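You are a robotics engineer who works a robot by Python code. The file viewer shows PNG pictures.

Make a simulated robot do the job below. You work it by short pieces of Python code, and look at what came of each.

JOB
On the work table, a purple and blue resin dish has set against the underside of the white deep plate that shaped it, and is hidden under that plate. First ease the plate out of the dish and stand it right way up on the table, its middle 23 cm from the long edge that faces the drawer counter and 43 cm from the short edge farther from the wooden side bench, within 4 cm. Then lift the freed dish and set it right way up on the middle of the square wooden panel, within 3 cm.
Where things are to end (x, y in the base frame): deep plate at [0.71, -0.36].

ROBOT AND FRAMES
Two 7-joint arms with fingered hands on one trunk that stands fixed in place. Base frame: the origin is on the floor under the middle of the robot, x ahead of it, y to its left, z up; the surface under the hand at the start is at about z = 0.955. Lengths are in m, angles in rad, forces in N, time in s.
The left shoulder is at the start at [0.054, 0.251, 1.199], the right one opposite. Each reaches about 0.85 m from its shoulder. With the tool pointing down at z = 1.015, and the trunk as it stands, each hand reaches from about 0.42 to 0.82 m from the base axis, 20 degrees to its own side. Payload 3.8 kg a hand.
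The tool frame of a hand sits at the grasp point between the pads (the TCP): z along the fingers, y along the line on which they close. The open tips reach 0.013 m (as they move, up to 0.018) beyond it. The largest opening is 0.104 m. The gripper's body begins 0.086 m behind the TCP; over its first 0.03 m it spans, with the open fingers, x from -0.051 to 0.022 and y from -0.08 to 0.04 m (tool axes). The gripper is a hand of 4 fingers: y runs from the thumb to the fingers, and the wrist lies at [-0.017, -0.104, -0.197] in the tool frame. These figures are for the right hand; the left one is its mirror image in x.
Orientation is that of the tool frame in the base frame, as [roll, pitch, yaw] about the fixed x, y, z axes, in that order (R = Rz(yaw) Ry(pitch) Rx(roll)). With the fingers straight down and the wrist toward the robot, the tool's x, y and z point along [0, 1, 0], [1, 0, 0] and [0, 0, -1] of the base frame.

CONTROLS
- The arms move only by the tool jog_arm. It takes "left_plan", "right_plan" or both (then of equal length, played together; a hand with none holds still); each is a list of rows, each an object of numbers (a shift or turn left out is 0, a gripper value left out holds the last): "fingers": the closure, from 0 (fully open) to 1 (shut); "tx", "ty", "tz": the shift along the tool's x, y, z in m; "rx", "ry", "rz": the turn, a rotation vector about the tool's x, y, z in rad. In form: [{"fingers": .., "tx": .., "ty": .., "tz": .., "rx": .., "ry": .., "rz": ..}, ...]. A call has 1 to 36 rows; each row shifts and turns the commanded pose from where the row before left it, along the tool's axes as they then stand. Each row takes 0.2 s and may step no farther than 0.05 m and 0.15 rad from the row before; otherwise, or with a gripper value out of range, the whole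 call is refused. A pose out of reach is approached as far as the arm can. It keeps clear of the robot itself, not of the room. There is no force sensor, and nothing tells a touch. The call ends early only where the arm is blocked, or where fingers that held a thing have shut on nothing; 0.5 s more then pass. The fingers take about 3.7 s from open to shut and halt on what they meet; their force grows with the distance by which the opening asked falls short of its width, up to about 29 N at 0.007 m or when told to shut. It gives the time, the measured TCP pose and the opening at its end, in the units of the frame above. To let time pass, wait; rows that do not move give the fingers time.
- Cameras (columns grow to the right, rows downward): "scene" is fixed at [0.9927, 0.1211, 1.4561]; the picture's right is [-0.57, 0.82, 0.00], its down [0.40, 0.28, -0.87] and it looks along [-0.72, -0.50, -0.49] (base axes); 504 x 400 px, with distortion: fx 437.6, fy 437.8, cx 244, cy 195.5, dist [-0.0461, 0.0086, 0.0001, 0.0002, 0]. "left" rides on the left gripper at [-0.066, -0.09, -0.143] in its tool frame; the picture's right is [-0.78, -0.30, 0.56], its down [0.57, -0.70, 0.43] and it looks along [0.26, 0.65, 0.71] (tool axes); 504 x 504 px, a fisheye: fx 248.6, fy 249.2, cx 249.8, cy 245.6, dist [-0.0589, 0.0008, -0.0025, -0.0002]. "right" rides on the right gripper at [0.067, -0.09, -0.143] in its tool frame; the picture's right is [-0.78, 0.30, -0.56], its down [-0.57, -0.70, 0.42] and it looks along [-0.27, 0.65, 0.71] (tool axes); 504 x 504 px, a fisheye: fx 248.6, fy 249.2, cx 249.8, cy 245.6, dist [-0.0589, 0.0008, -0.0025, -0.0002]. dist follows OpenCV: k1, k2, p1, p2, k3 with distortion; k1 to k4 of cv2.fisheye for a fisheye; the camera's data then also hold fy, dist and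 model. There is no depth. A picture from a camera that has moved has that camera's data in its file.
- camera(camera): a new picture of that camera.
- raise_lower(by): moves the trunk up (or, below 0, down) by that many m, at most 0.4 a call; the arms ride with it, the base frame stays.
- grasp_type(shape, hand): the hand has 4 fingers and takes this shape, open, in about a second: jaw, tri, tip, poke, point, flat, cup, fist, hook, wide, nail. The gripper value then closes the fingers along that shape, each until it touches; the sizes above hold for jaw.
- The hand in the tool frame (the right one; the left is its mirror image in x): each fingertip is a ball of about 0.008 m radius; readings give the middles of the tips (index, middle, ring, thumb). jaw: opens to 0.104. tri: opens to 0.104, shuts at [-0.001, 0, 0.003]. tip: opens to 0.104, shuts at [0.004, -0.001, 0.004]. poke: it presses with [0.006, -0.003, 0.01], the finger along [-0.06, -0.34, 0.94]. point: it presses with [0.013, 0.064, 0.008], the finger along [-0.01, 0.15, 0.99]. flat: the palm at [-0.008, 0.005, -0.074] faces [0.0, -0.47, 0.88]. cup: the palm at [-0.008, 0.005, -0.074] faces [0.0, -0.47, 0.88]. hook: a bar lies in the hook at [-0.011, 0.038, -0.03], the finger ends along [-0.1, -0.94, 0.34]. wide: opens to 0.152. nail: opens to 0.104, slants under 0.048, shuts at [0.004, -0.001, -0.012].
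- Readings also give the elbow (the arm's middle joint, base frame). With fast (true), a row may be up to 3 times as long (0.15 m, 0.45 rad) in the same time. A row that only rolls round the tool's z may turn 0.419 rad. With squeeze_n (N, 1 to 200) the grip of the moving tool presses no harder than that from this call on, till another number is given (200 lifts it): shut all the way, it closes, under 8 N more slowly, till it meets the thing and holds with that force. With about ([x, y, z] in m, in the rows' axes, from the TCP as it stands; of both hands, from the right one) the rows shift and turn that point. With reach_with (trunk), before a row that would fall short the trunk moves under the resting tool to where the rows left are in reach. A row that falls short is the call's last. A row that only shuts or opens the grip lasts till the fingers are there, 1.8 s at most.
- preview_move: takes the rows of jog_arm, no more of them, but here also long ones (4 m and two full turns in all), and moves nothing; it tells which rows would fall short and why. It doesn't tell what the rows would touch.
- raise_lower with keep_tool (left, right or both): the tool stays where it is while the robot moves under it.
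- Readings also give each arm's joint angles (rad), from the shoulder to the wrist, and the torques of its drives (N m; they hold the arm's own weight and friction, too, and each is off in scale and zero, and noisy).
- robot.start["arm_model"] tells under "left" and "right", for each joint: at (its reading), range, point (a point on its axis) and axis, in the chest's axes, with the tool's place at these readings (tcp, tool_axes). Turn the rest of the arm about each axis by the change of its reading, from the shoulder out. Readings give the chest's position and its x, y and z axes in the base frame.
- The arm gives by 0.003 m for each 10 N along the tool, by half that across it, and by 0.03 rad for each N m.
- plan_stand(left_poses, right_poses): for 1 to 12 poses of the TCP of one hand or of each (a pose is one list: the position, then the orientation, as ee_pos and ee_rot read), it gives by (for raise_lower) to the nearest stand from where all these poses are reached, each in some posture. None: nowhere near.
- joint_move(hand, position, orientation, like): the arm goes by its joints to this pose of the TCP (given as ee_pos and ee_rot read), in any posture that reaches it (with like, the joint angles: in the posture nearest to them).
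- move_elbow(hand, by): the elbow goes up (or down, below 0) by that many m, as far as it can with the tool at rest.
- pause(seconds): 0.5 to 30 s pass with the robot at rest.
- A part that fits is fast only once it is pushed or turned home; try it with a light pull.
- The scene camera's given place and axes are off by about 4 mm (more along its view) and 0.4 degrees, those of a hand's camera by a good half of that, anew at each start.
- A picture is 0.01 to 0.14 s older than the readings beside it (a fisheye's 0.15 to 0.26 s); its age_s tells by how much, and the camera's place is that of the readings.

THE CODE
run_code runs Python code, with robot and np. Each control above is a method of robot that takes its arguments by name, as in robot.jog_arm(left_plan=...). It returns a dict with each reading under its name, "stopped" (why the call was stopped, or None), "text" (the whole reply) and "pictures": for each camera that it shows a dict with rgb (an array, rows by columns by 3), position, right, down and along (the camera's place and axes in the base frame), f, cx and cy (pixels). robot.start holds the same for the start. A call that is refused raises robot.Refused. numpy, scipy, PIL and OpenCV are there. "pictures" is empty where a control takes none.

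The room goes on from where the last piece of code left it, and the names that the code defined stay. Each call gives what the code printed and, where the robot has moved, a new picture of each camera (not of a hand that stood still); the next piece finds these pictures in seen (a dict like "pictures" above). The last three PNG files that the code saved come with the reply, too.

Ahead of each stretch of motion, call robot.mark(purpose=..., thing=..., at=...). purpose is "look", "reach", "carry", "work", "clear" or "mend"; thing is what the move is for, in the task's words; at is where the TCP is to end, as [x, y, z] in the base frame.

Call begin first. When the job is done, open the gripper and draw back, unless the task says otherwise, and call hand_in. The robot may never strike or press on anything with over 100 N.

Request:
begin()

```text
The code runs in /workdir/runs/start0.
clock: 0.0
left_ee_pos: [0.4929, -0.0767, 1.2619]
left_ee_rot: [3.142, 0.0, 1.571]
left_gripper_width: 0.1036
left_shape: jaw
left_fingertips: [[-0.0117, 0.0588, 0.0032], [0.0118, 0.06, 0.0043], [0.035, 0.0597, 0.0001], [0.0002, -0.0601, 0.0012]]
left_joint angles: [1.927, -0.108, -1.011, 1.344, 1.011, -2.016, 1.213]
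left_joint torques: [12.89, 4.77, 4.94, 0.86, -0.88, 0.37, 0.5]
left_elbow: [0.357, 0.1931, 1.2984]
right_ee_pos: [0.3469, -0.502, 1.2622]
right_ee_rot: [-3.14, -0.001, 1.573]
right_gripper_width: 0.1038
right_shape: jaw
right_fingertips: [[0.0119, 0.0593, 0.0035], [-0.0111, 0.0601, 0.0046], [-0.0351, 0.0594, -0.0001], [-0.0002, -0.0607, 0.0013]]
right_joint angles: [0.845, 2.103, -0.244, 1.873, 2.054, -1.318, 0.143]
right_joint torques: [2.48, 7.92, 5.77, -2.45, -0.01, 0.77, 0.07]
right_elbow: [-0.0309, -0.5312, 1.333]
trunk travel left (down, up): [-0.351, 0.405]
chest position: [0.0379, -0.0027, 1.1997]
chest axes: [[0.9955, 0.0006, -0.0943], [-0.0004, 1.0, 0.0018], [0.0943, -0.0018, 0.9955]]
at 0 s; pictures: scene, right, left
```

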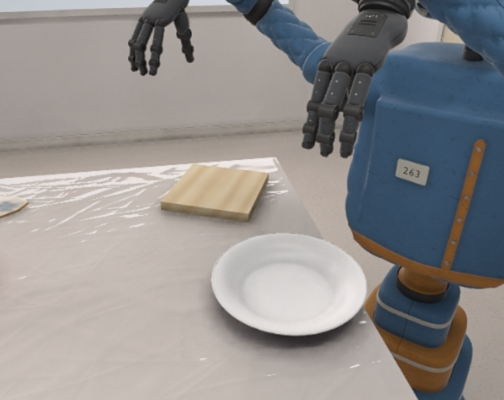

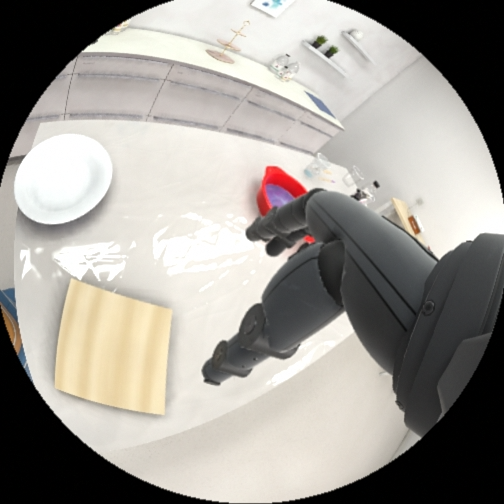

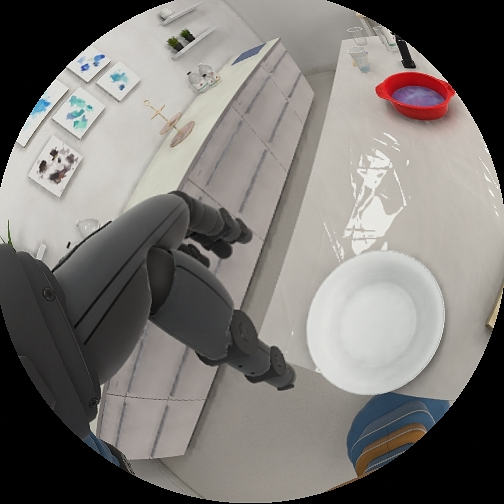

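```python
import numpy as np, cv2
from PIL import Image
s=robot.start
print(s.keys())
for k,p in s['pictures'].items():
    print(k,{a:b for a,b in p.items() if a!='rgb'})
    Image.fromarray(p['rgb']).resize((p['rgb'].shape[1]*3,p['rgb'].shape[0]*3),Image.LANCZOS).save(f'{k}.png')
print(s['arm_model'])
print([m for m in dir(robot) if not m.startswith('_')])
```

```text
dict_keys(['stopped', 'text', 'clock', 'left_ee_pos', 'left_ee_rot', 'left_gripper_width', 'left_shape', 'left_fingertips', 'left_joint angles', 'left_joint torques', 'left_elbow', 'right_ee_pos', 'right_ee_rot', 'right_gripper_width', 'right_shape', 'right_fingertips', 'right_joint angles', 'right_joint torques', 'right_elbow', 'trunk travel left (down, up)', 'chest position', 'chest axes', 'pictures', 'arm_model'])
scene {'position': array([0.9927, 0.1211, 1.4561]), 'right': array([-0.5692,  0.8222,  0.    ]), 'down': array([ 0.4016,  0.2781, -0.8726]), 'along': array([-0.7174, -0.4967, -0.4885]), 'f': 437.6, 'cx': 244.0, 'cy': 195.5, 'fy': 437.8, 'dist': array([-0.0461,  0.0086,  0.0001,  0.0002,  0.    ]), 'model': 'radial', 'age_s': 0.082}
right {'position': array([ 0.2564, -0.4345,  1.405 ]), 'right': array([ 0.2978, -0.7773,  0.5543]), 'down': array([-0.7013, -0.5719, -0.4254]), 'along': array([ 0.6477, -0.2621, -0.7154]), 'f': 248.6, 'cx': 249.8, 'cy': 245.6, 'fy': 249.2, 'dist': array([-0.0589,  0.0008, -0.0025, -0.0002]), 'model': 'fisheye', 'age_s': 0.2}
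left {'position': array([ 0.4037, -0.1421,  1.4047]), 'right': array([-0.2959, -0.775 , -0.5584]), 'down': array([-0.7023,  0.5728, -0.4228]), 'along': array([ 0.6475,  0.2671, -0.7137]), 'f': 248.6, 'cx': 249.8, 'cy': 245.6, 'fy': 249.2, 'dist': array([-0.0589,  0.0008, -0.0025, -0.0002]), 'model': 'fisheye', 'age_s': 0.222}
{'left': {'at': [1.92772, -0.10804, -1.01072, 1.3446, 1.01072, -2.01533, 1.21231], 'range': [[-1.15192, 2.96706], [-0.40143, 2.56563], [-2.56563, 2.56563], [0.03491, 2.51327], [-2.86234, 2.86234], [-2.00713, 2.00713], [-3.00197, 3.00197]], 'point': [[0.0169, 0.1838, 0.0003], [0.0169, 0.2528, 0.0002], [0.1069, 0.2425, 0.034], [0.3088, 0.1934, 0.1268], [0.3321, 0.1155, 0.1846], [0.3206, -0.0553, 0.2925], [0.3577, -0.0554, 0.2519]], 'axis': [[-0.0002, -1.0, 0.0018], [-0.3518, 0.0018, 0.9361], [-0.9306, 0.1073, -0.3499], [0.2443, -0.5296, -0.8123], [0.0568, 0.844, -0.5333], [-0.6903, -0.3527, -0.6317], [-0.6756, 0.0018, 0.7373]], 'slides': [False, False, False, False, False, False, False], 'tcp': [0.4434, -0.0726, 0.1069], 'tool_axes': [[-0.0002, 1.0, -0.0026], [0.9954, 0.0004, 0.0959], [0.0959, -0.0026, -0.9954]]}, 'right': {'at': [0.84544, 2.10295, -0.24487, 1.87274, 2.0546, -1.31807, 0.14312], 'range': [[-1.15192, 2.96706], [-0.40143, 2.56563], [-2.56563, 2.56563], [0.03491, 2.51327], [-2.86234, 2.86234], [-2.00713, 2.00713], [-3.00197, 3.00197]], 'point': [[0.0168, -0.1794, 0.001], [0.0168, -0.2485, 0.0011], [-0.02, -0.3317, 0.0337], [-0.0823, -0.5297, 0.1273], [-0.0027, -0.5418, 0.186], [0.1745, -0.5135, 0.2796], [0.2116, -0.5136, 0.2391]], 'axis': [[-0.0002, -1.0, 0.0018], [-0.6615, -0.0013, -0.7499], [-0.3807, -0.861, 0.3372], [-0.4664, 0.4937, 0.734], [0.8755, 0.1395, 0.4626], [0.1054, -0.9895, 0.0988], [0.6754, -0.0017, -0.7374]], 'slides': [False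, False, False, False, False, False, False], 'tcp': [0.2972, -0.4972, 0.0939], 'tool_axes': [[-0.0003, 1.0, -0.0026], [0.9954, 0.0006, 0.0956], [0.0956, -0.0025, -0.9954]]}}
['Refused', 'start']
at 0 s; pictures: scene.png, right.png, left.png
```

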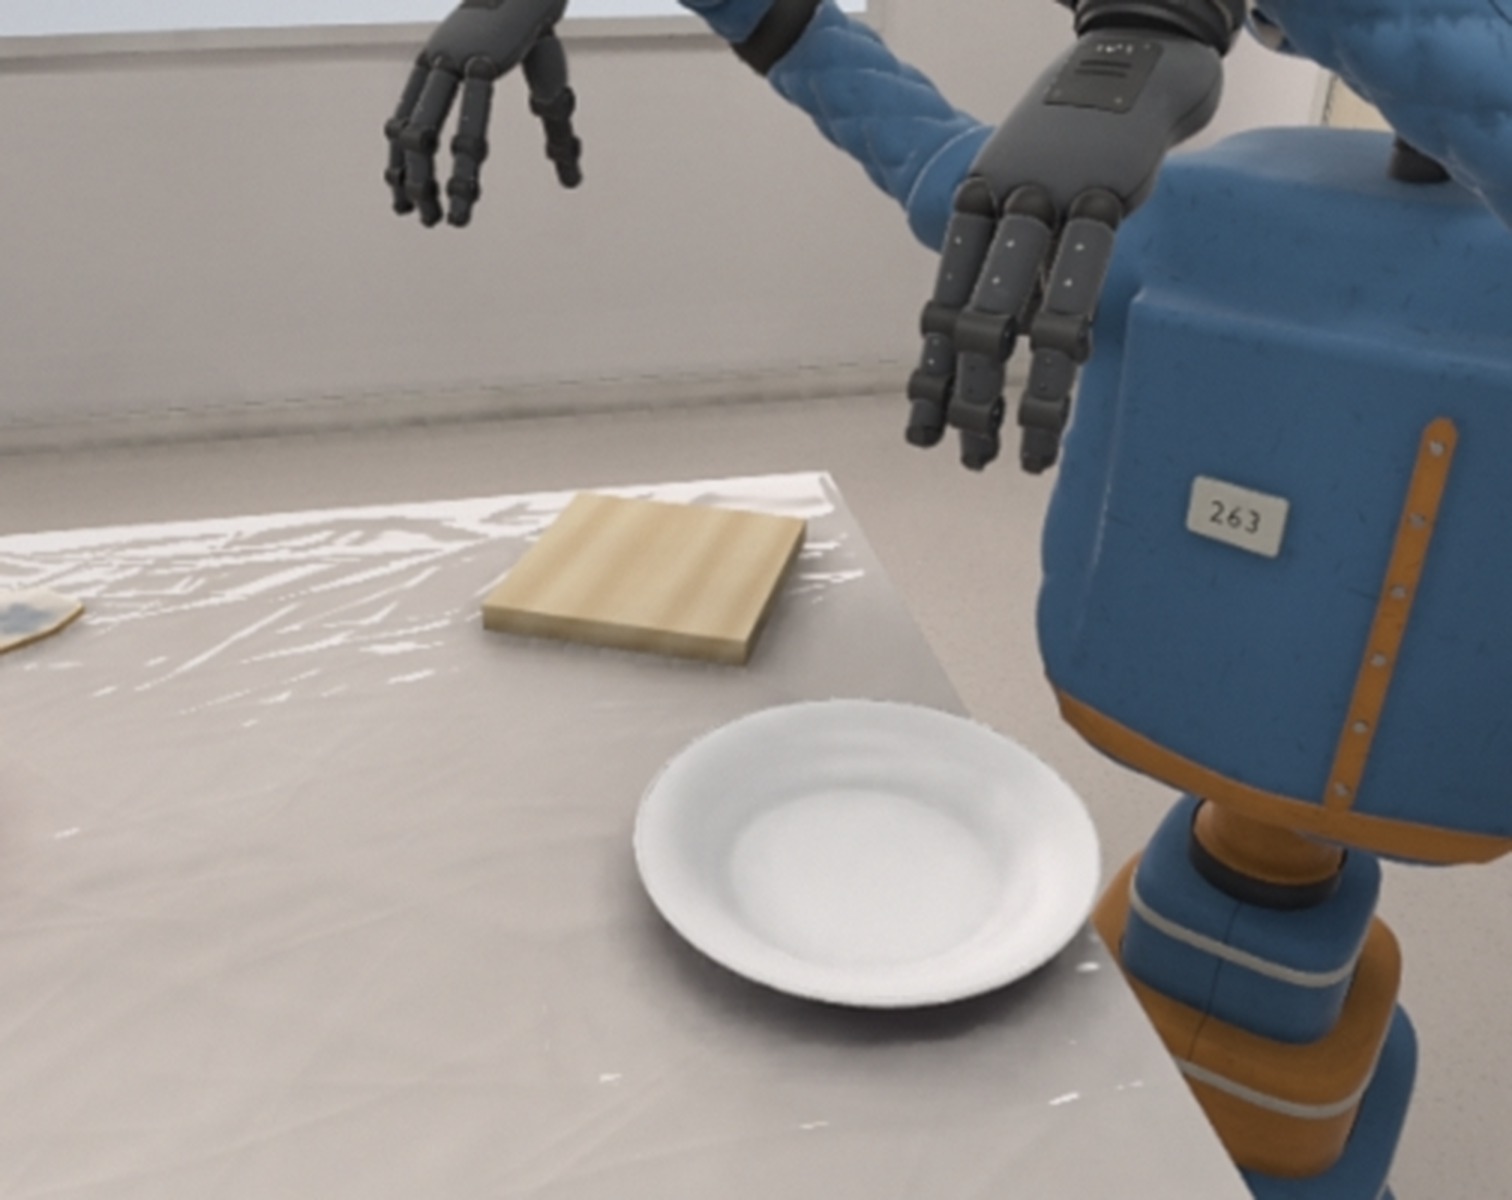

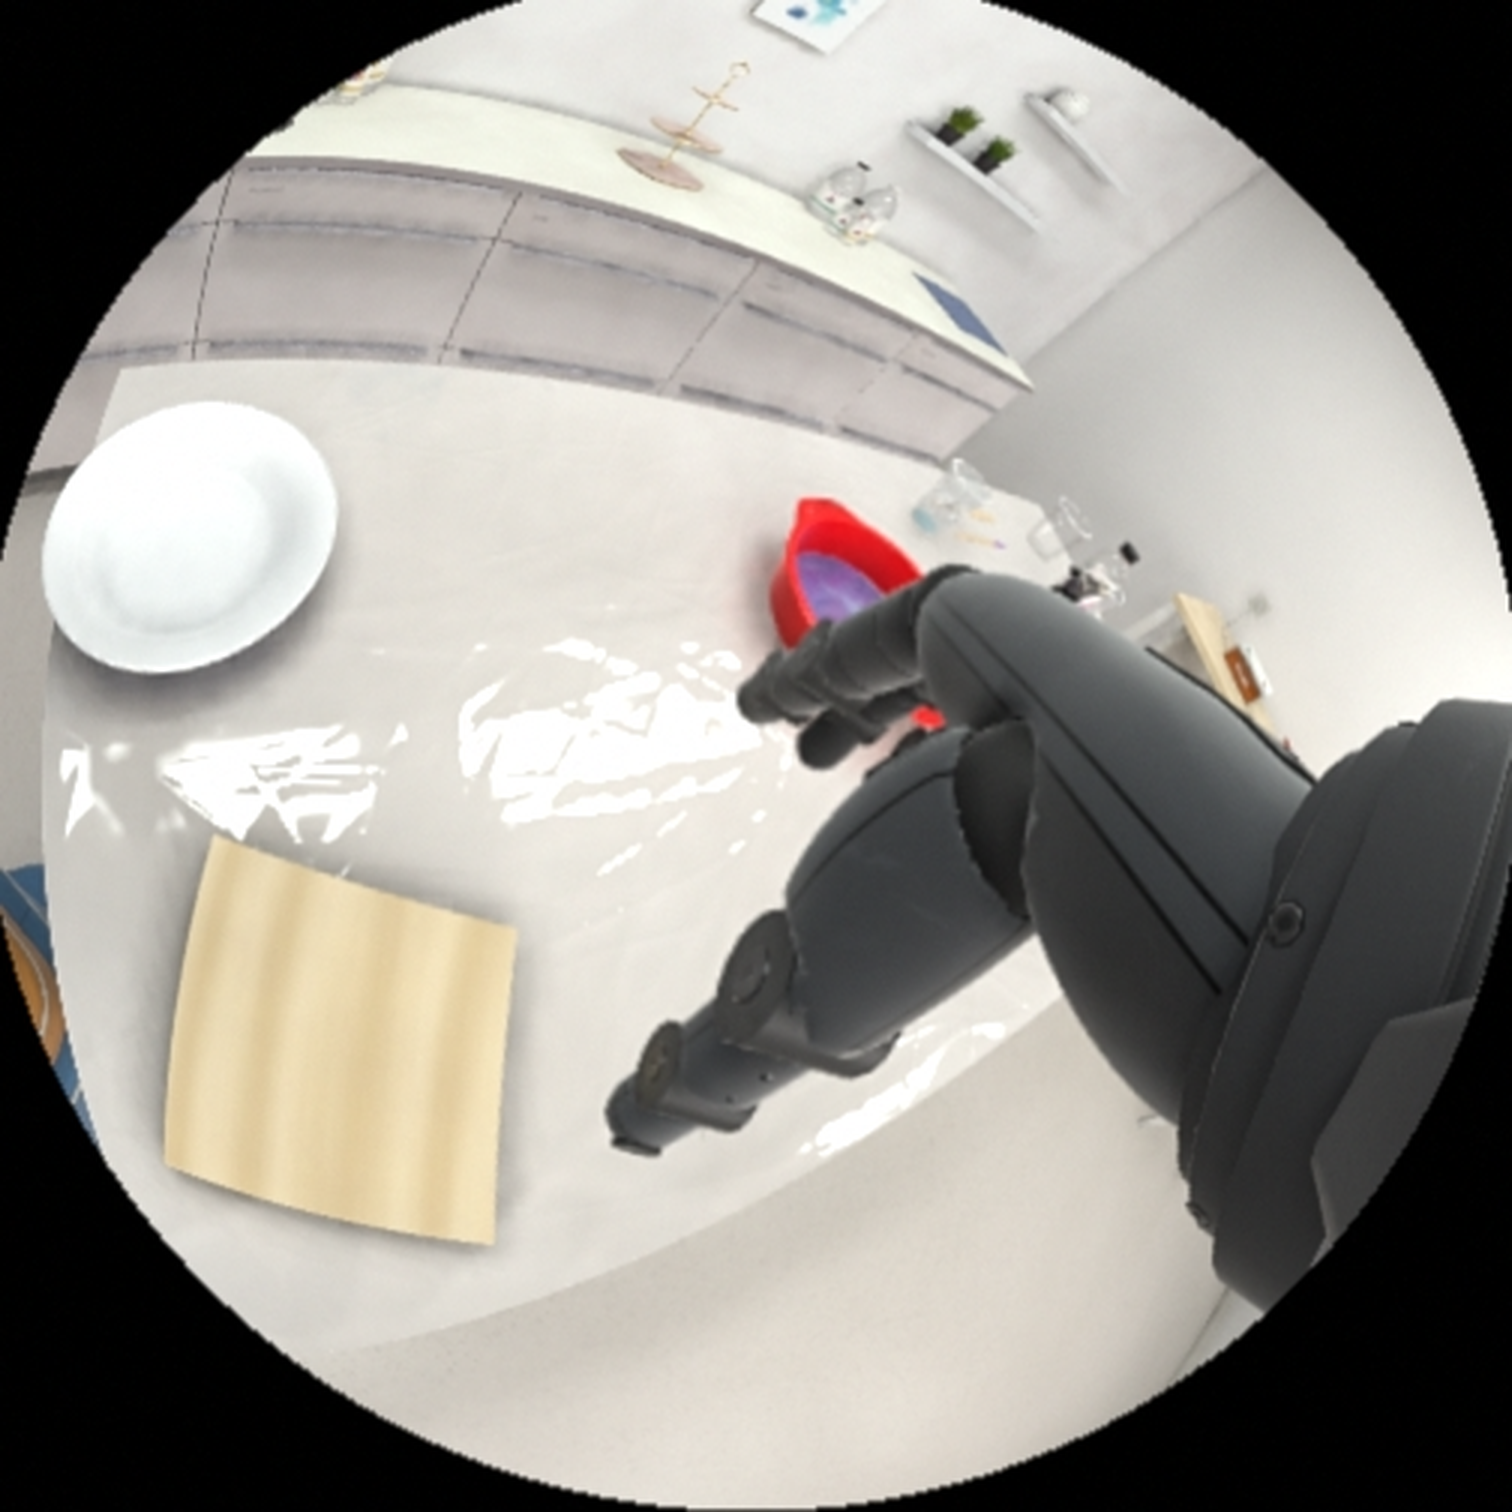

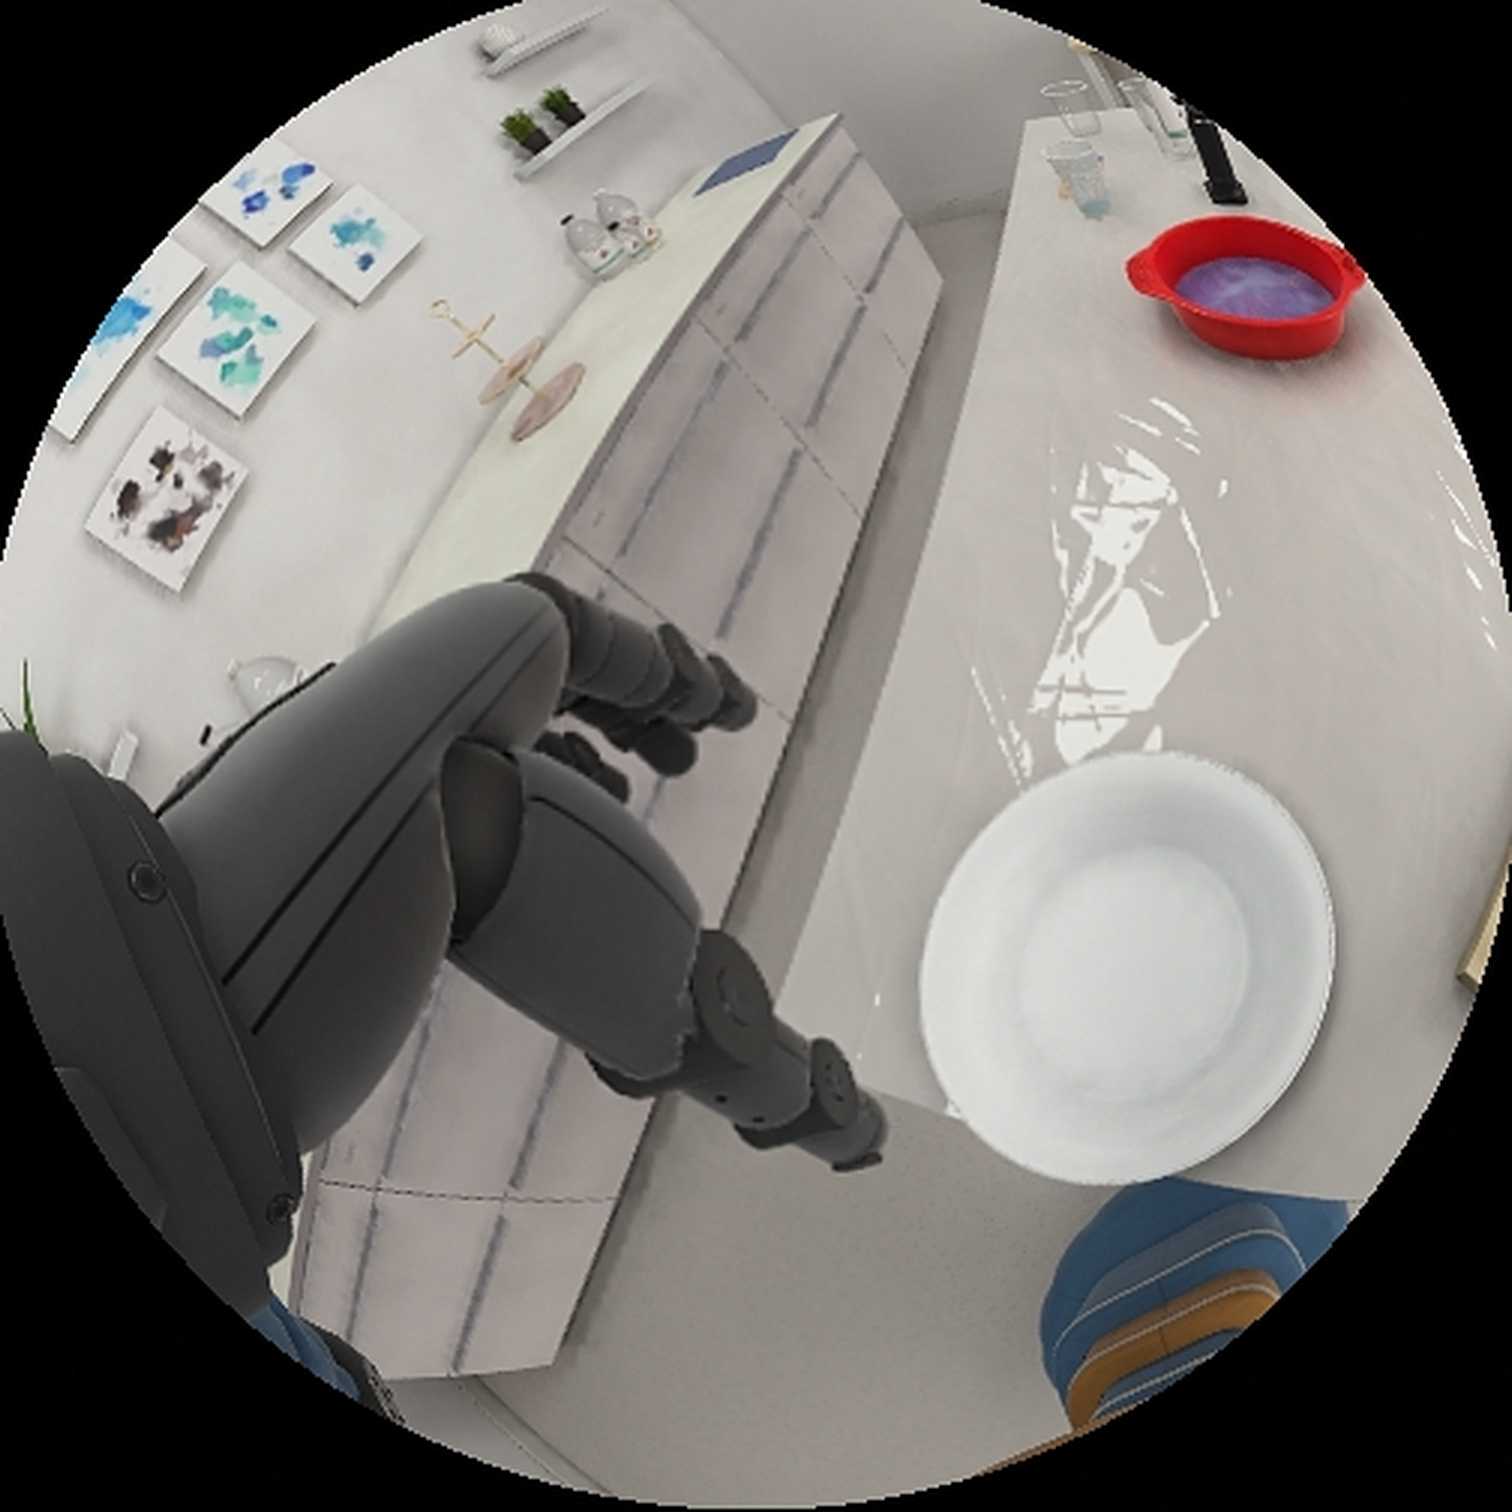

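```python
from scipy.optimize import least_squares
from scipy.spatial.transform import Rotation as Rot
def KD(p):
    return np.array([[p['f'],0,p['cx']],[0,p['fy'],p['cy']],[0,0,1.]]), np.array(p['dist'],float)
def Rc(p):
    M=np.stack([p['right'],p['down'],p['along']],1); U,_,Vt=np.linalg.svd(M); return U@Vt
def rays(p,uv):
    uv=np.array(uv,float).reshape(-1,1,2);K,D=KD(p)
    if p['model']=='fisheye':
        x=(uv[:,0,0]-K[0,2])/K[0,0]; y=(uv[:,0,1]-K[1,2])/K[1,1]; td=np.hypot(x,y); t=td.copy()
        for i in range(30):
            f=t*(1+D[0]*t**2+D[1]*t**4+D[2]*t**6+D[3]*t**8)-td
            t-=f/(1+3*D[0]*t**2+5*D[1]*t**4+7*D[2]*t**6+9*D[3]*t**8)
        d=np.stack([np.sin(t)*x/td,np.sin(t)*y/td,np.cos(t)],1)
    else:
        n=cv2.undistortPoints(uv,K,D)[:,0]; d=np.c_[n,np.ones(len(n))]
    d=d@Rc(p).T
    return d/np.linalg.norm(d,axis=1)[:,None]
def proj(p,P):
    P=np.array(P,float).reshape(-1,3);K,D=KD(p); c=(P-p['position'])@Rc(p)
    if p['model']=='fisheye':
        r=np.hypot(c[:,0],c[:,1]);t=np.arctan2(r,c[:,2]);td=t*(1+D[0]*t**2+D[1]*t**4+D[2]*t**6+D[3]*t**8)
        return np.stack([K[0,0]*td*c[:,0]/r+K[0,2],K[1,1]*td*c[:,1]/r+K[1,2]],1)
    return cv2.projectPoints(c,np.zeros(3),np.zeros(3),K,D)[0][:,0]
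def onz(p,uv,z):
    d=rays(p,uv); return p['position']+d*((z-p['position'][2])/d[:,2])[:,None]
def tri(obs):
    A=np.zeros((3,3));b=np.zeros(3)
    for p,uv in obs:
        d=rays(p,uv)[0];M=np.eye(3)-np.outer(d,d);A+=M;b+=M@p['position']
    X=np.linalg.solve(A,b)
    return X,[np.round(proj(p,X)[0]-uv,1) for p,uv in obs]
P0=s['pictures'];S,Rr,L=P0['scene'],P0['right'],P0['left']
def u3(*a): return (np.array(a,float)+0.5)/3-0.5
for a,b in [((484,603),(517,930)),((746,642),(215,835)),((807,520),(165,1163)),((578,493),(494,1245))]:
    print(tri([(S,u3(*a)),(Rr,u3(*b))]))
def crop(p,x0,y0,x1,y1,k,name,pts=None,gamma=None):
    im=p['rgb'][y0:y1,x0:x1]
    if gamma: im=(255*(im/255.)**gamma).astype(np.uint8)
    im=cv2.resize(im,None,fx=k,fy=k,interpolation=cv2.INTER_CUBIC)
    if pts is not None:
        for q in pts:
            cv2.circle(im,(int(round((q[0]-x0+.5)*k-.5)),int(round((q[1]-y0+.5)*k-.5))),2,(255,0,0),-1)
    Image.fromarray(im).save(name)
rimS=[(635,840),(660,778),(720,728),(780,707),(850,699),(930,708),(1000,733),(1070,790),(1101,865),(1080,930),(1020,978),(950,1001),(880,1006),(800,995),(720,960),(660,905)]
rimR=[(43,560),(60,490),(110,435),(200,402),(280,418),(325,462),(338,515),(318,580),(260,642),(170,672),(100,660),(58,620)]
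rimL=[(920,990),(940,900),(1000,812),(1070,767),(1150,752),(1240,778),(1310,850),(1336,945),(1310,1050),(1240,1135),(1120,1185),(1020,1160),(950,1095)]
def res(x):
    o=[]
    for p,r in((S,rimS),(Rr,rimR),(L,rimL)):
        q=onz(p,u3(*r),x[2]); o+=list(np.hypot(q[:,0]-x[0],q[:,1]-x[1])-x[3])
    return np.array(o)
f=least_squares(res,[.4,-.2,1,.11]);print(f.x,np.round(f.fun*1000,1))
print('table edges')
print(onz(S,u3((828,472),(1250,1195),(0,537),(1095,930)),.955))
print(onz(L,u3((1027,121),(778,1005),(870,1090),(1350,1200),(900,620)),.955))
print(onz(Rr,u3((121,369),(940,462),(45,800),(1050,1000),(600,1270)),.955))
print('red',onz(L,u3((1260,358),(1190,335),(1340,340)),.955),onz(Rr,u3((772,600),(785,645)),.955))
print('coaster',onz(S,u3((84,608),(0,652),(50,590)),.955))
```

```text
(array([ 0.40820698, -0.50376107,  0.9741657 ]), [array([1.1, 0.3]), array([ 1.2, -0.1])])
(array([ 0.34189972, -0.3160568 ,  0.97375455]), [array([ 0.9, -0.1]), array([1. , 0.1])])
(array([ 0.15379194, -0.38264977,  0.97408705]), [array([ 0.8, -0.2]), array([1., 0.])])
(array([ 0.22020318, -0.57265386,  0.97250069]), [array([1.3, 0.2]), array([ 1.9, -0.2])])
[ 0.48558358 -0.13807674  0.9877411   0.12658014] [ 2.7 -0.   0.5  0.5  0.8  0.2 -0.8 -3.7 -2.5 -1.   0.1  0.9  1.3  2.
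  1.3  1.2 -1.7  3.5  3.7  1.9  0.4 -0.7 -1.1 -1.4  0.2 -1.3 -1.8 -2.6
 -0.7 -2.  -1.5 -1.7 -2.3 -2.8 -0.6  3.1  3.2  2.4  2.8 -1.1 -1.3]
table edges
[[ 0.02633789 -0.44075518  0.955     ]
 [ 0.57090258  0.10048695  0.955     ]
 [ 0.53988259 -0.95211293  0.955     ]
 [ 0.45493493 -0.0154867   0.955     ]]
[[ 1.67233012 -0.99090993  0.955     ]
 [ 0.5903189   0.08538807  0.955     ]
 [ 0.50237816  0.04429889  0.955     ]
 [ 0.26492003 -0.19591669  0.955     ]
 [ 0.81781793 -0.13329842  0.955     ]]
[[ 0.56930015  0.10383598  0.955     ]
 [ 1.41933338 -0.71903671  0.955     ]
 [ 0.27649192 -0.19100104  0.955     ]
 [ 0.61561318 -1.03374654  0.955     ]
 [ 0.2275827  -0.64534184  0.955     ]]
red [[ 0.81393114 -0.58033619  0.955     ]
 [ 0.89299127 -0.5570143   0.955     ]
 [ 0.77167763 -0.67873226  0.955     ]] [[ 0.82830266 -0.56377038  0.955     ]
 [ 0.78624    -0.59494672  0.955     ]]
coaster [[ 0.56720888 -0.78023673  0.955     ]
 [ 0.63946866 -0.77248925  0.955     ]
 [ 0.56662065 -0.82895037  0.955     ]]
at 0 s; pictures: none, as the robot has not moved
```

```python
from scipy.ndimage import map_coordinates, gaussian_filter
def avgpic(name,n=6):
    ps=[robot.camera(camera=name)['pictures'][name] for i in range(n)]
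    p=dict(ps[-1]); p['rgb']=np.mean([q['rgb'].astype(float) for q in ps],0).round().astype(np.uint8); return p
S,Rr,L=[avgpic(n,3) for n in('scene','right','left')]
def circ(c,r,z,n=72,a0=0,a1=2*np.pi):
    a=np.linspace(a0,a1,n,endpoint=False); return np.c_[c[0]+r*np.cos(a),c[1]+r*np.sin(a),np.full(n,z)]
def stretch(p,x0,y0,x1,y1,k,name,lo,hi,pts=None):
    q=dict(p); q['rgb']=np.clip((p['rgb'].astype(float)-lo)/(hi-lo)*255,0,255).astype(np.uint8); crop(q,x0,y0,x1,y1,k,name,pts)
stretch(S,195,220,385,360,7,'a.png',130,230)
stretch(L,295,238,460,405,7,'b.png',140,215)
stretch(Rr,0,120,130,245,9,'c.png',170,255)
```

```text
at 0 s; pictures: a.png, b.png, c.png
```

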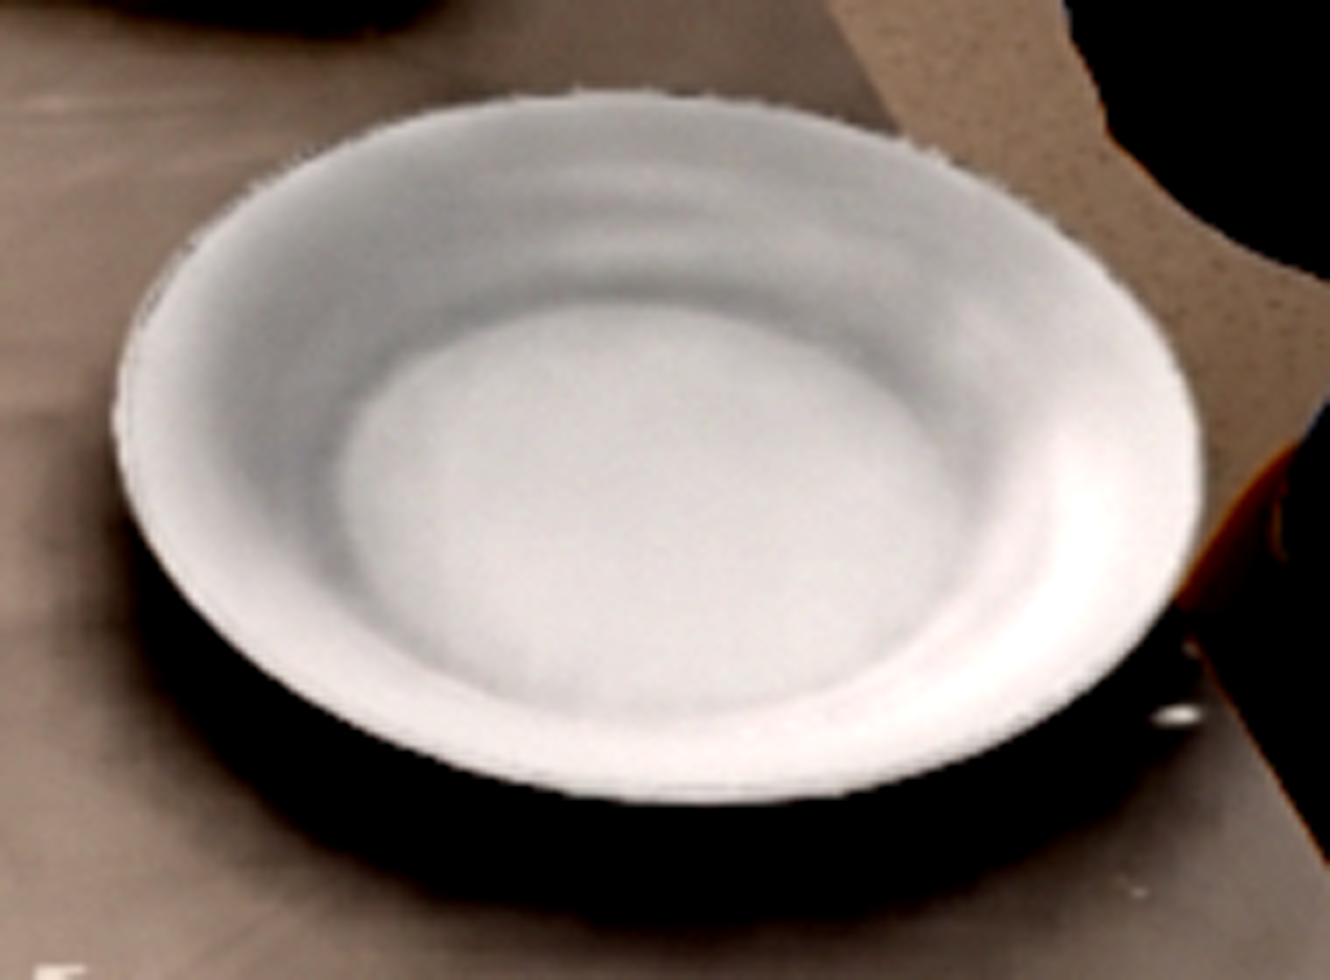

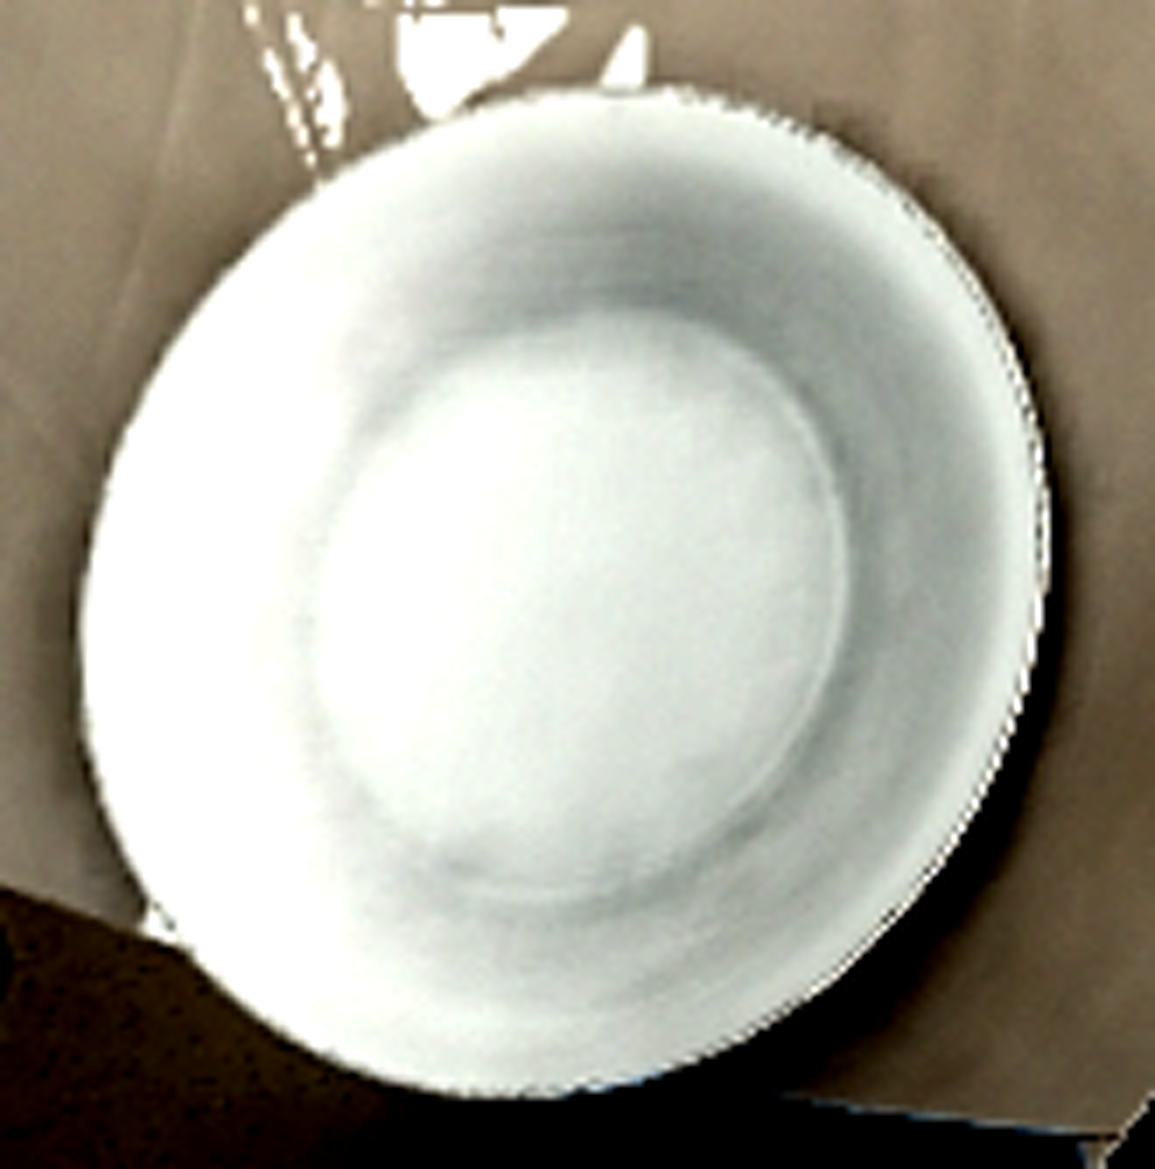

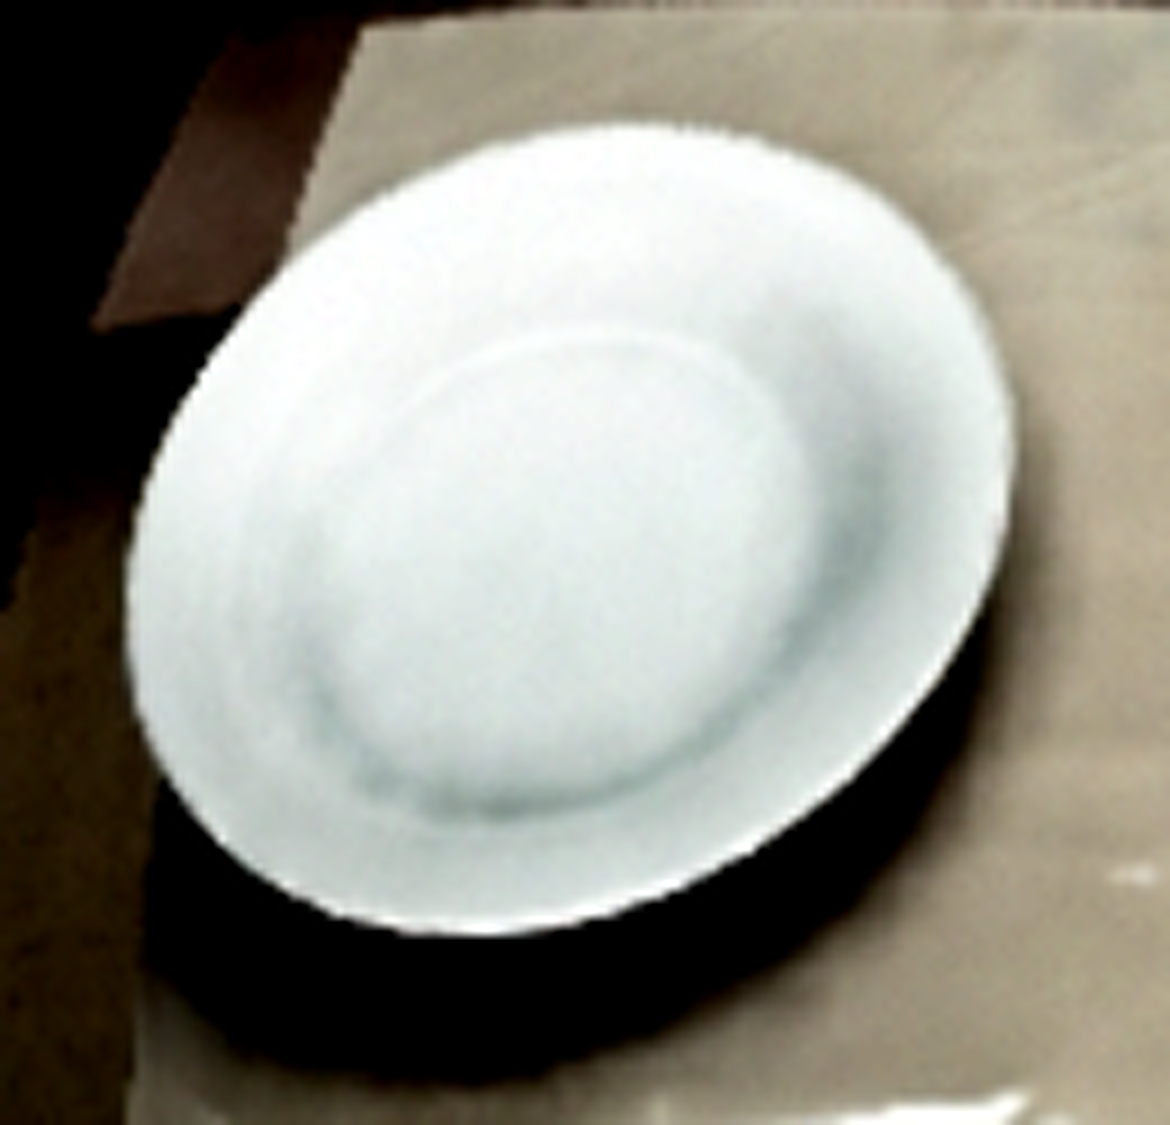

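```python
def edgepts(p,P,Pout,w=4,minG=3,sign=-1):
    g=p['rgb'].astype(float).mean(2); a=proj(p,P); b=proj(p,Pout); out=[]
    for u,v in zip(a,b):
        n=(v-u)/np.linalg.norm(v-u); t=np.arange(-w,w+.01,.1); tt=np.array([-n[1],n[0]])
        pr=np.mean([map_coordinates(g,[(u+k*tt)[1]+t*n[1],(u+k*tt)[0]+t*n[0]],order=1) for k in(-1,0,1)],0)
        d=np.gradient(gaussian_filter(pr,6),.1)*sign; i=d.argmax()
        if d[i]>minG and 3<i<len(t)-4: out.append(u+t[i]*n)
    return np.array(out)
c=f.x
E={k:edgepts(p,circ(c,c[3],c[2]),circ(c,c[3]+.005,c[2])) for k,p in(('S',S),('R',Rr),('L',L))}
def uc(x0,y0,k,*a): return (np.array(a,float)+.5)/k-.5+[x0,y0]
W={'S':uc(195,220,7,(338,490),(370,400),(470,330),(620,298),(780,325),(900,395),(965,500),(950,590),(860,680),(690,720),(520,700),(400,625)),
   'L':uc(295,238,7,(620,308),(740,345),(820,440),(850,570),(820,720),(720,850),(560,903),(420,860),(310,640),(350,460),(470,345)),
   'R':uc(0,120,9,(620,325),(470,350),(760,375),(820,500),(770,650),(660,750),(500,790),(380,750),(330,670))}
def adj(p,d):
    q=dict(p);R=Rot.from_rotvec(d[3:]).as_matrix()@Rc(p);q['position']=p['position']+d[:3];q['right'],q['down'],q['along']=R.T;return q
panS=u3((484,603),(746,642),(807,520),(578,493));panR=u3((517,930),(215,835),(165,1163),(494,1245))
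panSb=u3((484,627),(745,664))
def pose(r,h): return np.array(r[h+'_ee_pos']),Rot.from_euler('xyz',r[h+'_ee_rot']).as_matrix()
def tips(r,h): p,R=pose(r,h); return p+np.array(r[h+'_fingertips'])@R.T
print(proj(S,tips(s,'left'))*3+1,proj(S,tips(s,'right'))*3+1)
def res(x):
    cams={k:adj(p,x[i*6:i*6+6]) for i,(k,p) in enumerate((('S',S),('R',Rr),('L',L)))}
    y=x[18:];o=[]
    for k,p in cams.items():
        q=onz(p,E[k],y[2]);o+=list((np.hypot(q[:,0]-y[0],q[:,1]-y[1])-y[3])/.002)
        q=onz(p,W[k],y[4]);o+=list((np.hypot(q[:,0]-y[0],q[:,1]-y[1])-y[5])/.003)
    a=y[9]+np.arange(4)*np.pi/2;Pn=np.c_[y[6]+y[10]*np.cos(a),y[7]+y[10]*np.sin(a),np.full(4,y[8])]
    o+=list((proj(cams['S'],Pn)-panS).ravel()/.5)+list((proj(cams['R'],Pn)-panR).ravel()/.5)
    Pb=Pn[:2].copy();Pb[:,2]=y[11];o+=list((proj(cams['S'],Pb)-panSb).ravel()/.7)
    n=np.array([np.cos(y[12]),np.sin(y[12])]);m=np.array([n[1],-n[0]])
    for k,uv in(('S',u3((828,472),(1250,1195),(1095,930))),('L',u3((870,1090),(1350,1200))),('R',u3((121,369),(45,800)))):
        o+=list((onz(cams[k],uv,y[11])[:,:2]@n-y[13])/.002)
    o+=[(y[11]-.955)/.003]
    o+=list(x[:6]/np.r_[[.004]*3,[.005]*3])+list(x[6:18]/np.tile(np.r_[[.002]*3,[.003]*3],2))
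    return np.array(o)
g=least_squares(res,np.r_[np.zeros(18),c,.965,.065,.28,-.444,.973,-.44,.141,.955,2.356,-.33],loss='soft_l1')
np.set_printoptions(precision=4,suppress=True,linewidth=160)
print(g.x[:18].reshape(3,6));print(g.x[18:]);print(np.sqrt(np.diag(np.linalg.inv(g.jac.T@g.jac)))[18:],np.std(g.fun))
dS=g.x[:6]
print(g.fun[-50:])
```

```text
[[ 932.78398498  427.43996657]
 [ 985.79911994  444.41916055]
 [1043.71278027  447.75274068]
 [1076.00892993  347.37659657]] [[464.98479471 216.51875212]
 [438.36302317 213.79448377]
 [412.10490861 201.46935788]
 [574.8870908  176.47660043]]
[[-0.0062  0.0005  0.0011  0.0009 -0.003  -0.0009]
 [-0.0006 -0.0006  0.0012 -0.001   0.0002  0.0001]
 [ 0.002   0.0005 -0.0015  0.0001 -0.0012 -0.0003]]
[ 0.4851 -0.1375  0.9895  0.126   0.9611  0.075   0.279  -0.4427  0.9735 -0.4446  0.1414  0.9548  2.3546 -0.3277]
[0.0022 0.0017 0.0024 0.0007 0.0027 0.0008 0.0021 0.002  0.0026 0.0039 0.001  0.0024 0.0042 0.0023] 0.4481980960212494
[ 0.1789 -0.9345  0.1813  0.315  -1.1564  1.1532 -0.2161  0.0374 -0.1402 -0.7758  1.2434 -0.5911  0.4004  0.1667 -0.3846  0.3581  0.0596  0.0538 -0.2145
 -0.7705  0.3148 -0.2081  0.2741  0.2977  0.3055  0.021  -0.1706  1.3739  0.1603 -0.3254 -1.3445 -0.0633 -1.5442  0.1339  0.2725  0.1776 -0.6072 -0.1737
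 -0.2951 -0.3156  0.581  -0.3326  0.0563  0.0389  0.9878  0.2414 -0.7339  0.0313 -0.4097 -0.1033]
at 0 s; pictures: none, as the robot has not moved
```

```python
AM=s['arm_model']
def chest(r): return np.array(r['chest position']),np.array(r['chest axes']).T
def fk(h,q,ch,full=False):
    m=AM[h];R=np.eye(3);t=np.zeros(3);pts=[]
    for i in range(7):
        p=np.array(m['point'][i]);a=np.array(m['axis'][i]);a=a/np.linalg.norm(a)
        pts.append(ch[0]+ch[1]@(R@p+t))
        Ri=Rot.from_rotvec(a*(q[i]-m['at'][i])).as_matrix();t=t+R@(p-Ri@p);R=R@Ri
    P=ch[0]+ch[1]@(R@np.array(m['tcp'])+t);Rt=ch[1]@R@np.array(m['tool_axes']).T
    return (P,Rt,np.array(pts)) if full else (P,Rt)
CH=chest(s)
for h in('left','right'): print(fk(h,s[h+'_joint angles'],CH,True),pose(s,h))
def ik(h,P,R,q0,ch=None,mar=.03):
    ch=ch or CH; rg=np.array(AM[h]['range']);lo,hi=rg[:,0]+mar,rg[:,1]-mar;q0=np.clip(q0,lo+1e-3,hi-1e-3)
    def r(q):
        p,Rt=fk(h,q,ch);return np.r_[(p-P),.2*Rot.from_matrix(Rt@R.T).as_rotvec(),.0005*(q-q0)]
    o=least_squares(r,q0,bounds=(lo,hi),max_nfev=60);return o.x,np.linalg.norm(o.fun[:6])
def graspR(az,pitch,thumb_up,yaw=0):
    # az: direction from the thing's middle to the grasp point
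    a=np.radians(az);t=np.radians(pitch);e=np.array([np.cos(a),np.sin(a),0]);up=np.array([0,0,1.])
    z=-e*np.cos(t)-up*np.sin(t);n=-e*np.sin(t)+up*np.cos(t)
    y=-n if thumb_up else n
    R=np.stack([np.cross(y,z),y,z],1)
    return Rot.from_rotvec(n*np.radians(yaw)).as_matrix()@R
def gp(C,az,r,z): a=np.radians(az);return np.array([C[0]+r*np.cos(a),C[1]+r*np.sin(a),z])
def p6(P,R): return [float(v) for v in np.r_[P,Rot.from_matrix(R).as_euler('xyz')]]
C0=np.array([.485,-.1375]);C1=np.array([.71,-.36])
for tu in(True,False):
  for azl in(60,75,90,105,120,135):
    o=robot.plan_stand(left_poses=[p6(gp(C1,azl,.116,.985),graspR(azl,35,tu))]);print('L',tu,azl,o['text'][:200])
  for azr in(200,220,240,260,280):
    o=robot.plan_stand(right_poses=[p6(gp(C1,azr,.116,.985),graspR(azr,35,tu))]);print('R',tu,azr,o['text'][:200])
```

```text
(array([ 0.4895, -0.075 ,  1.2637]), array([[-0.0022,  1.    ,  0.0001],
       [ 1.    ,  0.0022, -0.0005],
       [-0.0005,  0.0001, -1.    ]]), array([[ 0.0547,  0.1811,  1.1987],
       [ 0.0546,  0.2501,  1.1988],
       [ 0.1474,  0.2398,  1.2238],
       [ 0.3573,  0.1907,  1.2969],
       [ 0.386 ,  0.1127,  1.3521],
       [ 0.3851, -0.0583,  1.4603],
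       [ 0.4181, -0.0583,  1.4163]])) (array([ 0.4929, -0.0767,  1.2619]), array([[-0.0002,  1.    , -0.0004],
       [ 1.    ,  0.0002, -0.    ],
       [ 0.    , -0.0004, -1.    ]]))
(array([ 0.3429, -0.4999,  1.2644]), array([[-0.0013,  0.9999,  0.0016],
       [ 1.    ,  0.0014, -0.0017],
       [-0.0018,  0.0016, -0.9999]]), array([[ 0.0548, -0.1821,  1.1988],
       [ 0.0548, -0.2512,  1.1988],
       [ 0.0213, -0.3345,  1.2346],
       [-0.0318, -0.5327,  1.3333],
       [ 0.053 , -0.5448,  1.3842],
       [ 0.2382, -0.5164,  1.4608],
       [ 0.2713, -0.5164,  1.417 ]])) (array([ 0.3469, -0.502 ,  1.2622]), array([[-0.0022,  1.    , -0.0016],
       [ 1.    ,  0.0022,  0.001 ],
       [ 0.001 , -0.0016, -1.    ]]))
L True 60 by: None
L True 75 by: None
L True 90 by: None
L True 105 by: None
L True 120 by: None
L True 135 by: None
R True 200 by: 0.0
R True 220 by: -0.2
R True 240 by: -0.2
R True 260 by: None
R True 280 by: None
L False 60 by: None
L False 75 by: None
L False 90 by: None
L False 105 by: -0.3
L False 120 by: -0.3
L False 135 by: -0.3
R False 200 by: 0.0
R False 220 by: -0.2
R False 240 by: -0.3
R False 260 by: None
R False 280 by: None
at 0 s; pictures: scene
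```

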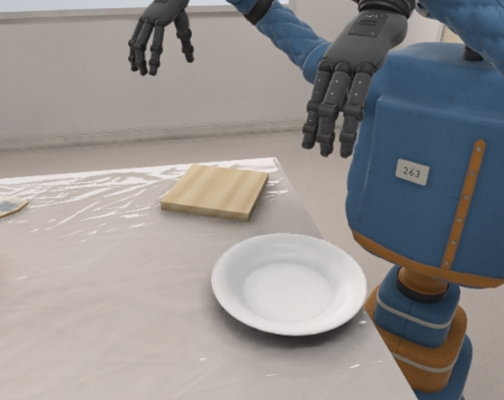

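```python
rng=np.random.default_rng(0)
def ikm(h,P,R,n=5,ch=None):
    best=None;rg=np.array(AM[h]['range'])
    for i in range(n):
        q0=np.array(s[h+'_joint angles']) if i==0 else rng.uniform(rg[:,0],rg[:,1])
        q,e=ik(h,P,R,q0,ch)
        if best is None or e<best[1]:best=(q,e)
        if e<1e-3:break
    return best
for q4 in(.035,.2,.4,.6,.8):
    pts=fk('left',[1,0,0,q4,0,0,0],CH,True)[2];print(q4,np.linalg.norm(pts[5]-pts[1]))
for az in(105,120,135):
    for tu,th in((True,30),(False,40)):
        print('L',az,tu,ikm('left',gp(C1,az,.116,.985),graspR(az,th,tu),3))
for az in(170,190,210,230):
    for tu,th in((True,30),(False,40)):
        print('R',az,tu,ikm('right',gp(C1,az,.116,.985),graspR(az,th,tu),3),ikm('right',gp(C0,az,.116,.985),graspR(az,th,tu),3))
crop(L,365,60,470,130,10,'a.png');crop(Rr,245,155,325,250,10,'b.png')
```

```text
0.035 0.6208386933781932
0.2 0.6227196520623914
0.4 0.6193303626631338
0.6 0.6097628250595456
0.8 0.5941131164005985
L 105 True (array([ 1.5768, -0.3714, -1.5724,  0.4451, -1.4577,  0.9749, -0.5184]), np.float64(0.059360236388375544))
L 105 False (array([ 1.3613, -0.3714, -1.4017,  0.1912, -0.1351,  0.6333,  1.259 ]), np.float64(0.03752951223167545))
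L 120 True (array([ 1.5764, -0.3714, -1.5706,  0.5856, -1.6174,  0.9801, -0.0979]), np.float64(0.045201118709189705))
L 120 False (array([ 1.3524, -0.2961, -1.6112,  0.4949,  0.4716,  0.2902,  0.8769]), np.float64(1.5497594764866786e-05))
L 135 True (array([ 1.5683, -0.3714, -1.5711,  0.7384, -1.8001,  0.9939,  0.3426]), np.float64(0.049069392132053795))
L 135 False (array([ 1.0025, -0.3346, -0.9793,  0.8664, -0.2885, -0.2156,  0.8627]), np.float64(1.0184721151976339e-05))
R 170 True (array([ 1.2602,  0.9298, -1.1115,  1.8028,  1.0375, -1.5175, -2.1876]), np.float64(5.576826661513974e-06)) (array([-0.029 , -0.3714, -0.6823,  2.4833, -0.8271, -1.9771, -2.9555]), np.float64(0.03723085538919732))
R 170 False (array([ 0.188 ,  0.2997,  0.0203,  2.0596, -0.1629, -0.6887,  0.4302]), np.float64(8.824052250505892e-06)) (array([ 0.1156,  0.3722, -1.1495,  2.4833, -1.2847, -1.5113,  0.9944]), np.float64(0.006268221691316074))
R 190 True (array([ 0.8621,  0.8991, -0.5142,  1.751 , -2.1266,  1.6051,  0.301 ]), np.float64(6.1818856416659466e-06)) (array([-0.4836,  2.5356,  0.0916,  2.4833,  2.8323,  0.078 ,  2.8452]), np.float64(0.10196816581039567))
R 190 False (array([ 0.6082,  1.3034, -0.8844,  1.8855,  2.3255,  0.4068, -1.0388]), np.float64(9.483997833018736e-06)) (array([-0.1575,  0.7714, -0.7892,  2.4833, -1.2605, -0.8934,  1.4619]), np.float64(0.04243118032650196))
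R 210 True (array([-0.7198,  2.471 ,  0.0731,  1.5087,  2.8317, -0.528 ,  2.3448]), np.float64(4.426275351414238e-06)) (array([ 0.7478,  0.8456, -0.6067,  2.4833,  1.1513, -1.8393, -2.4628]), np.float64(0.026629565728519725))
R 210 False (array([ 0.3415,  0.8207,  0.036 ,  1.4551,  2.0277, -0.6777, -1.1862]), np.float64(4.869876962324552e-06)) (array([-0.123 ,  1.3859, -0.5823,  2.4833,  1.9044,  0.5739, -1.0167]), np.float64(0.016294266266874576))
R 230 True (array([ 1.2006,  0.92  , -0.7704,  1.0571,  1.4263, -1.527 ,  2.2721]), np.float64(4.4395369889138405e-06)) (array([-1.1219,  1.841 ,  1.0789,  2.4252,  1.4149, -1.0149, -2.8698]), np.float64(5.3065430218902215e-06))
R 230 False (array([ 0.973 ,  0.7526, -0.2338,  0.5642,  2.1729, -1.3796, -1.6065]), np.float64(1.891207580902491e-05)) (array([ 0.2952,  1.5416, -0.8245,  2.2485,  0.9323,  0.4047,  0.1749]), np.float64(6.955136211417948e-06))
at 0 s; pictures: a.png, b.png
```

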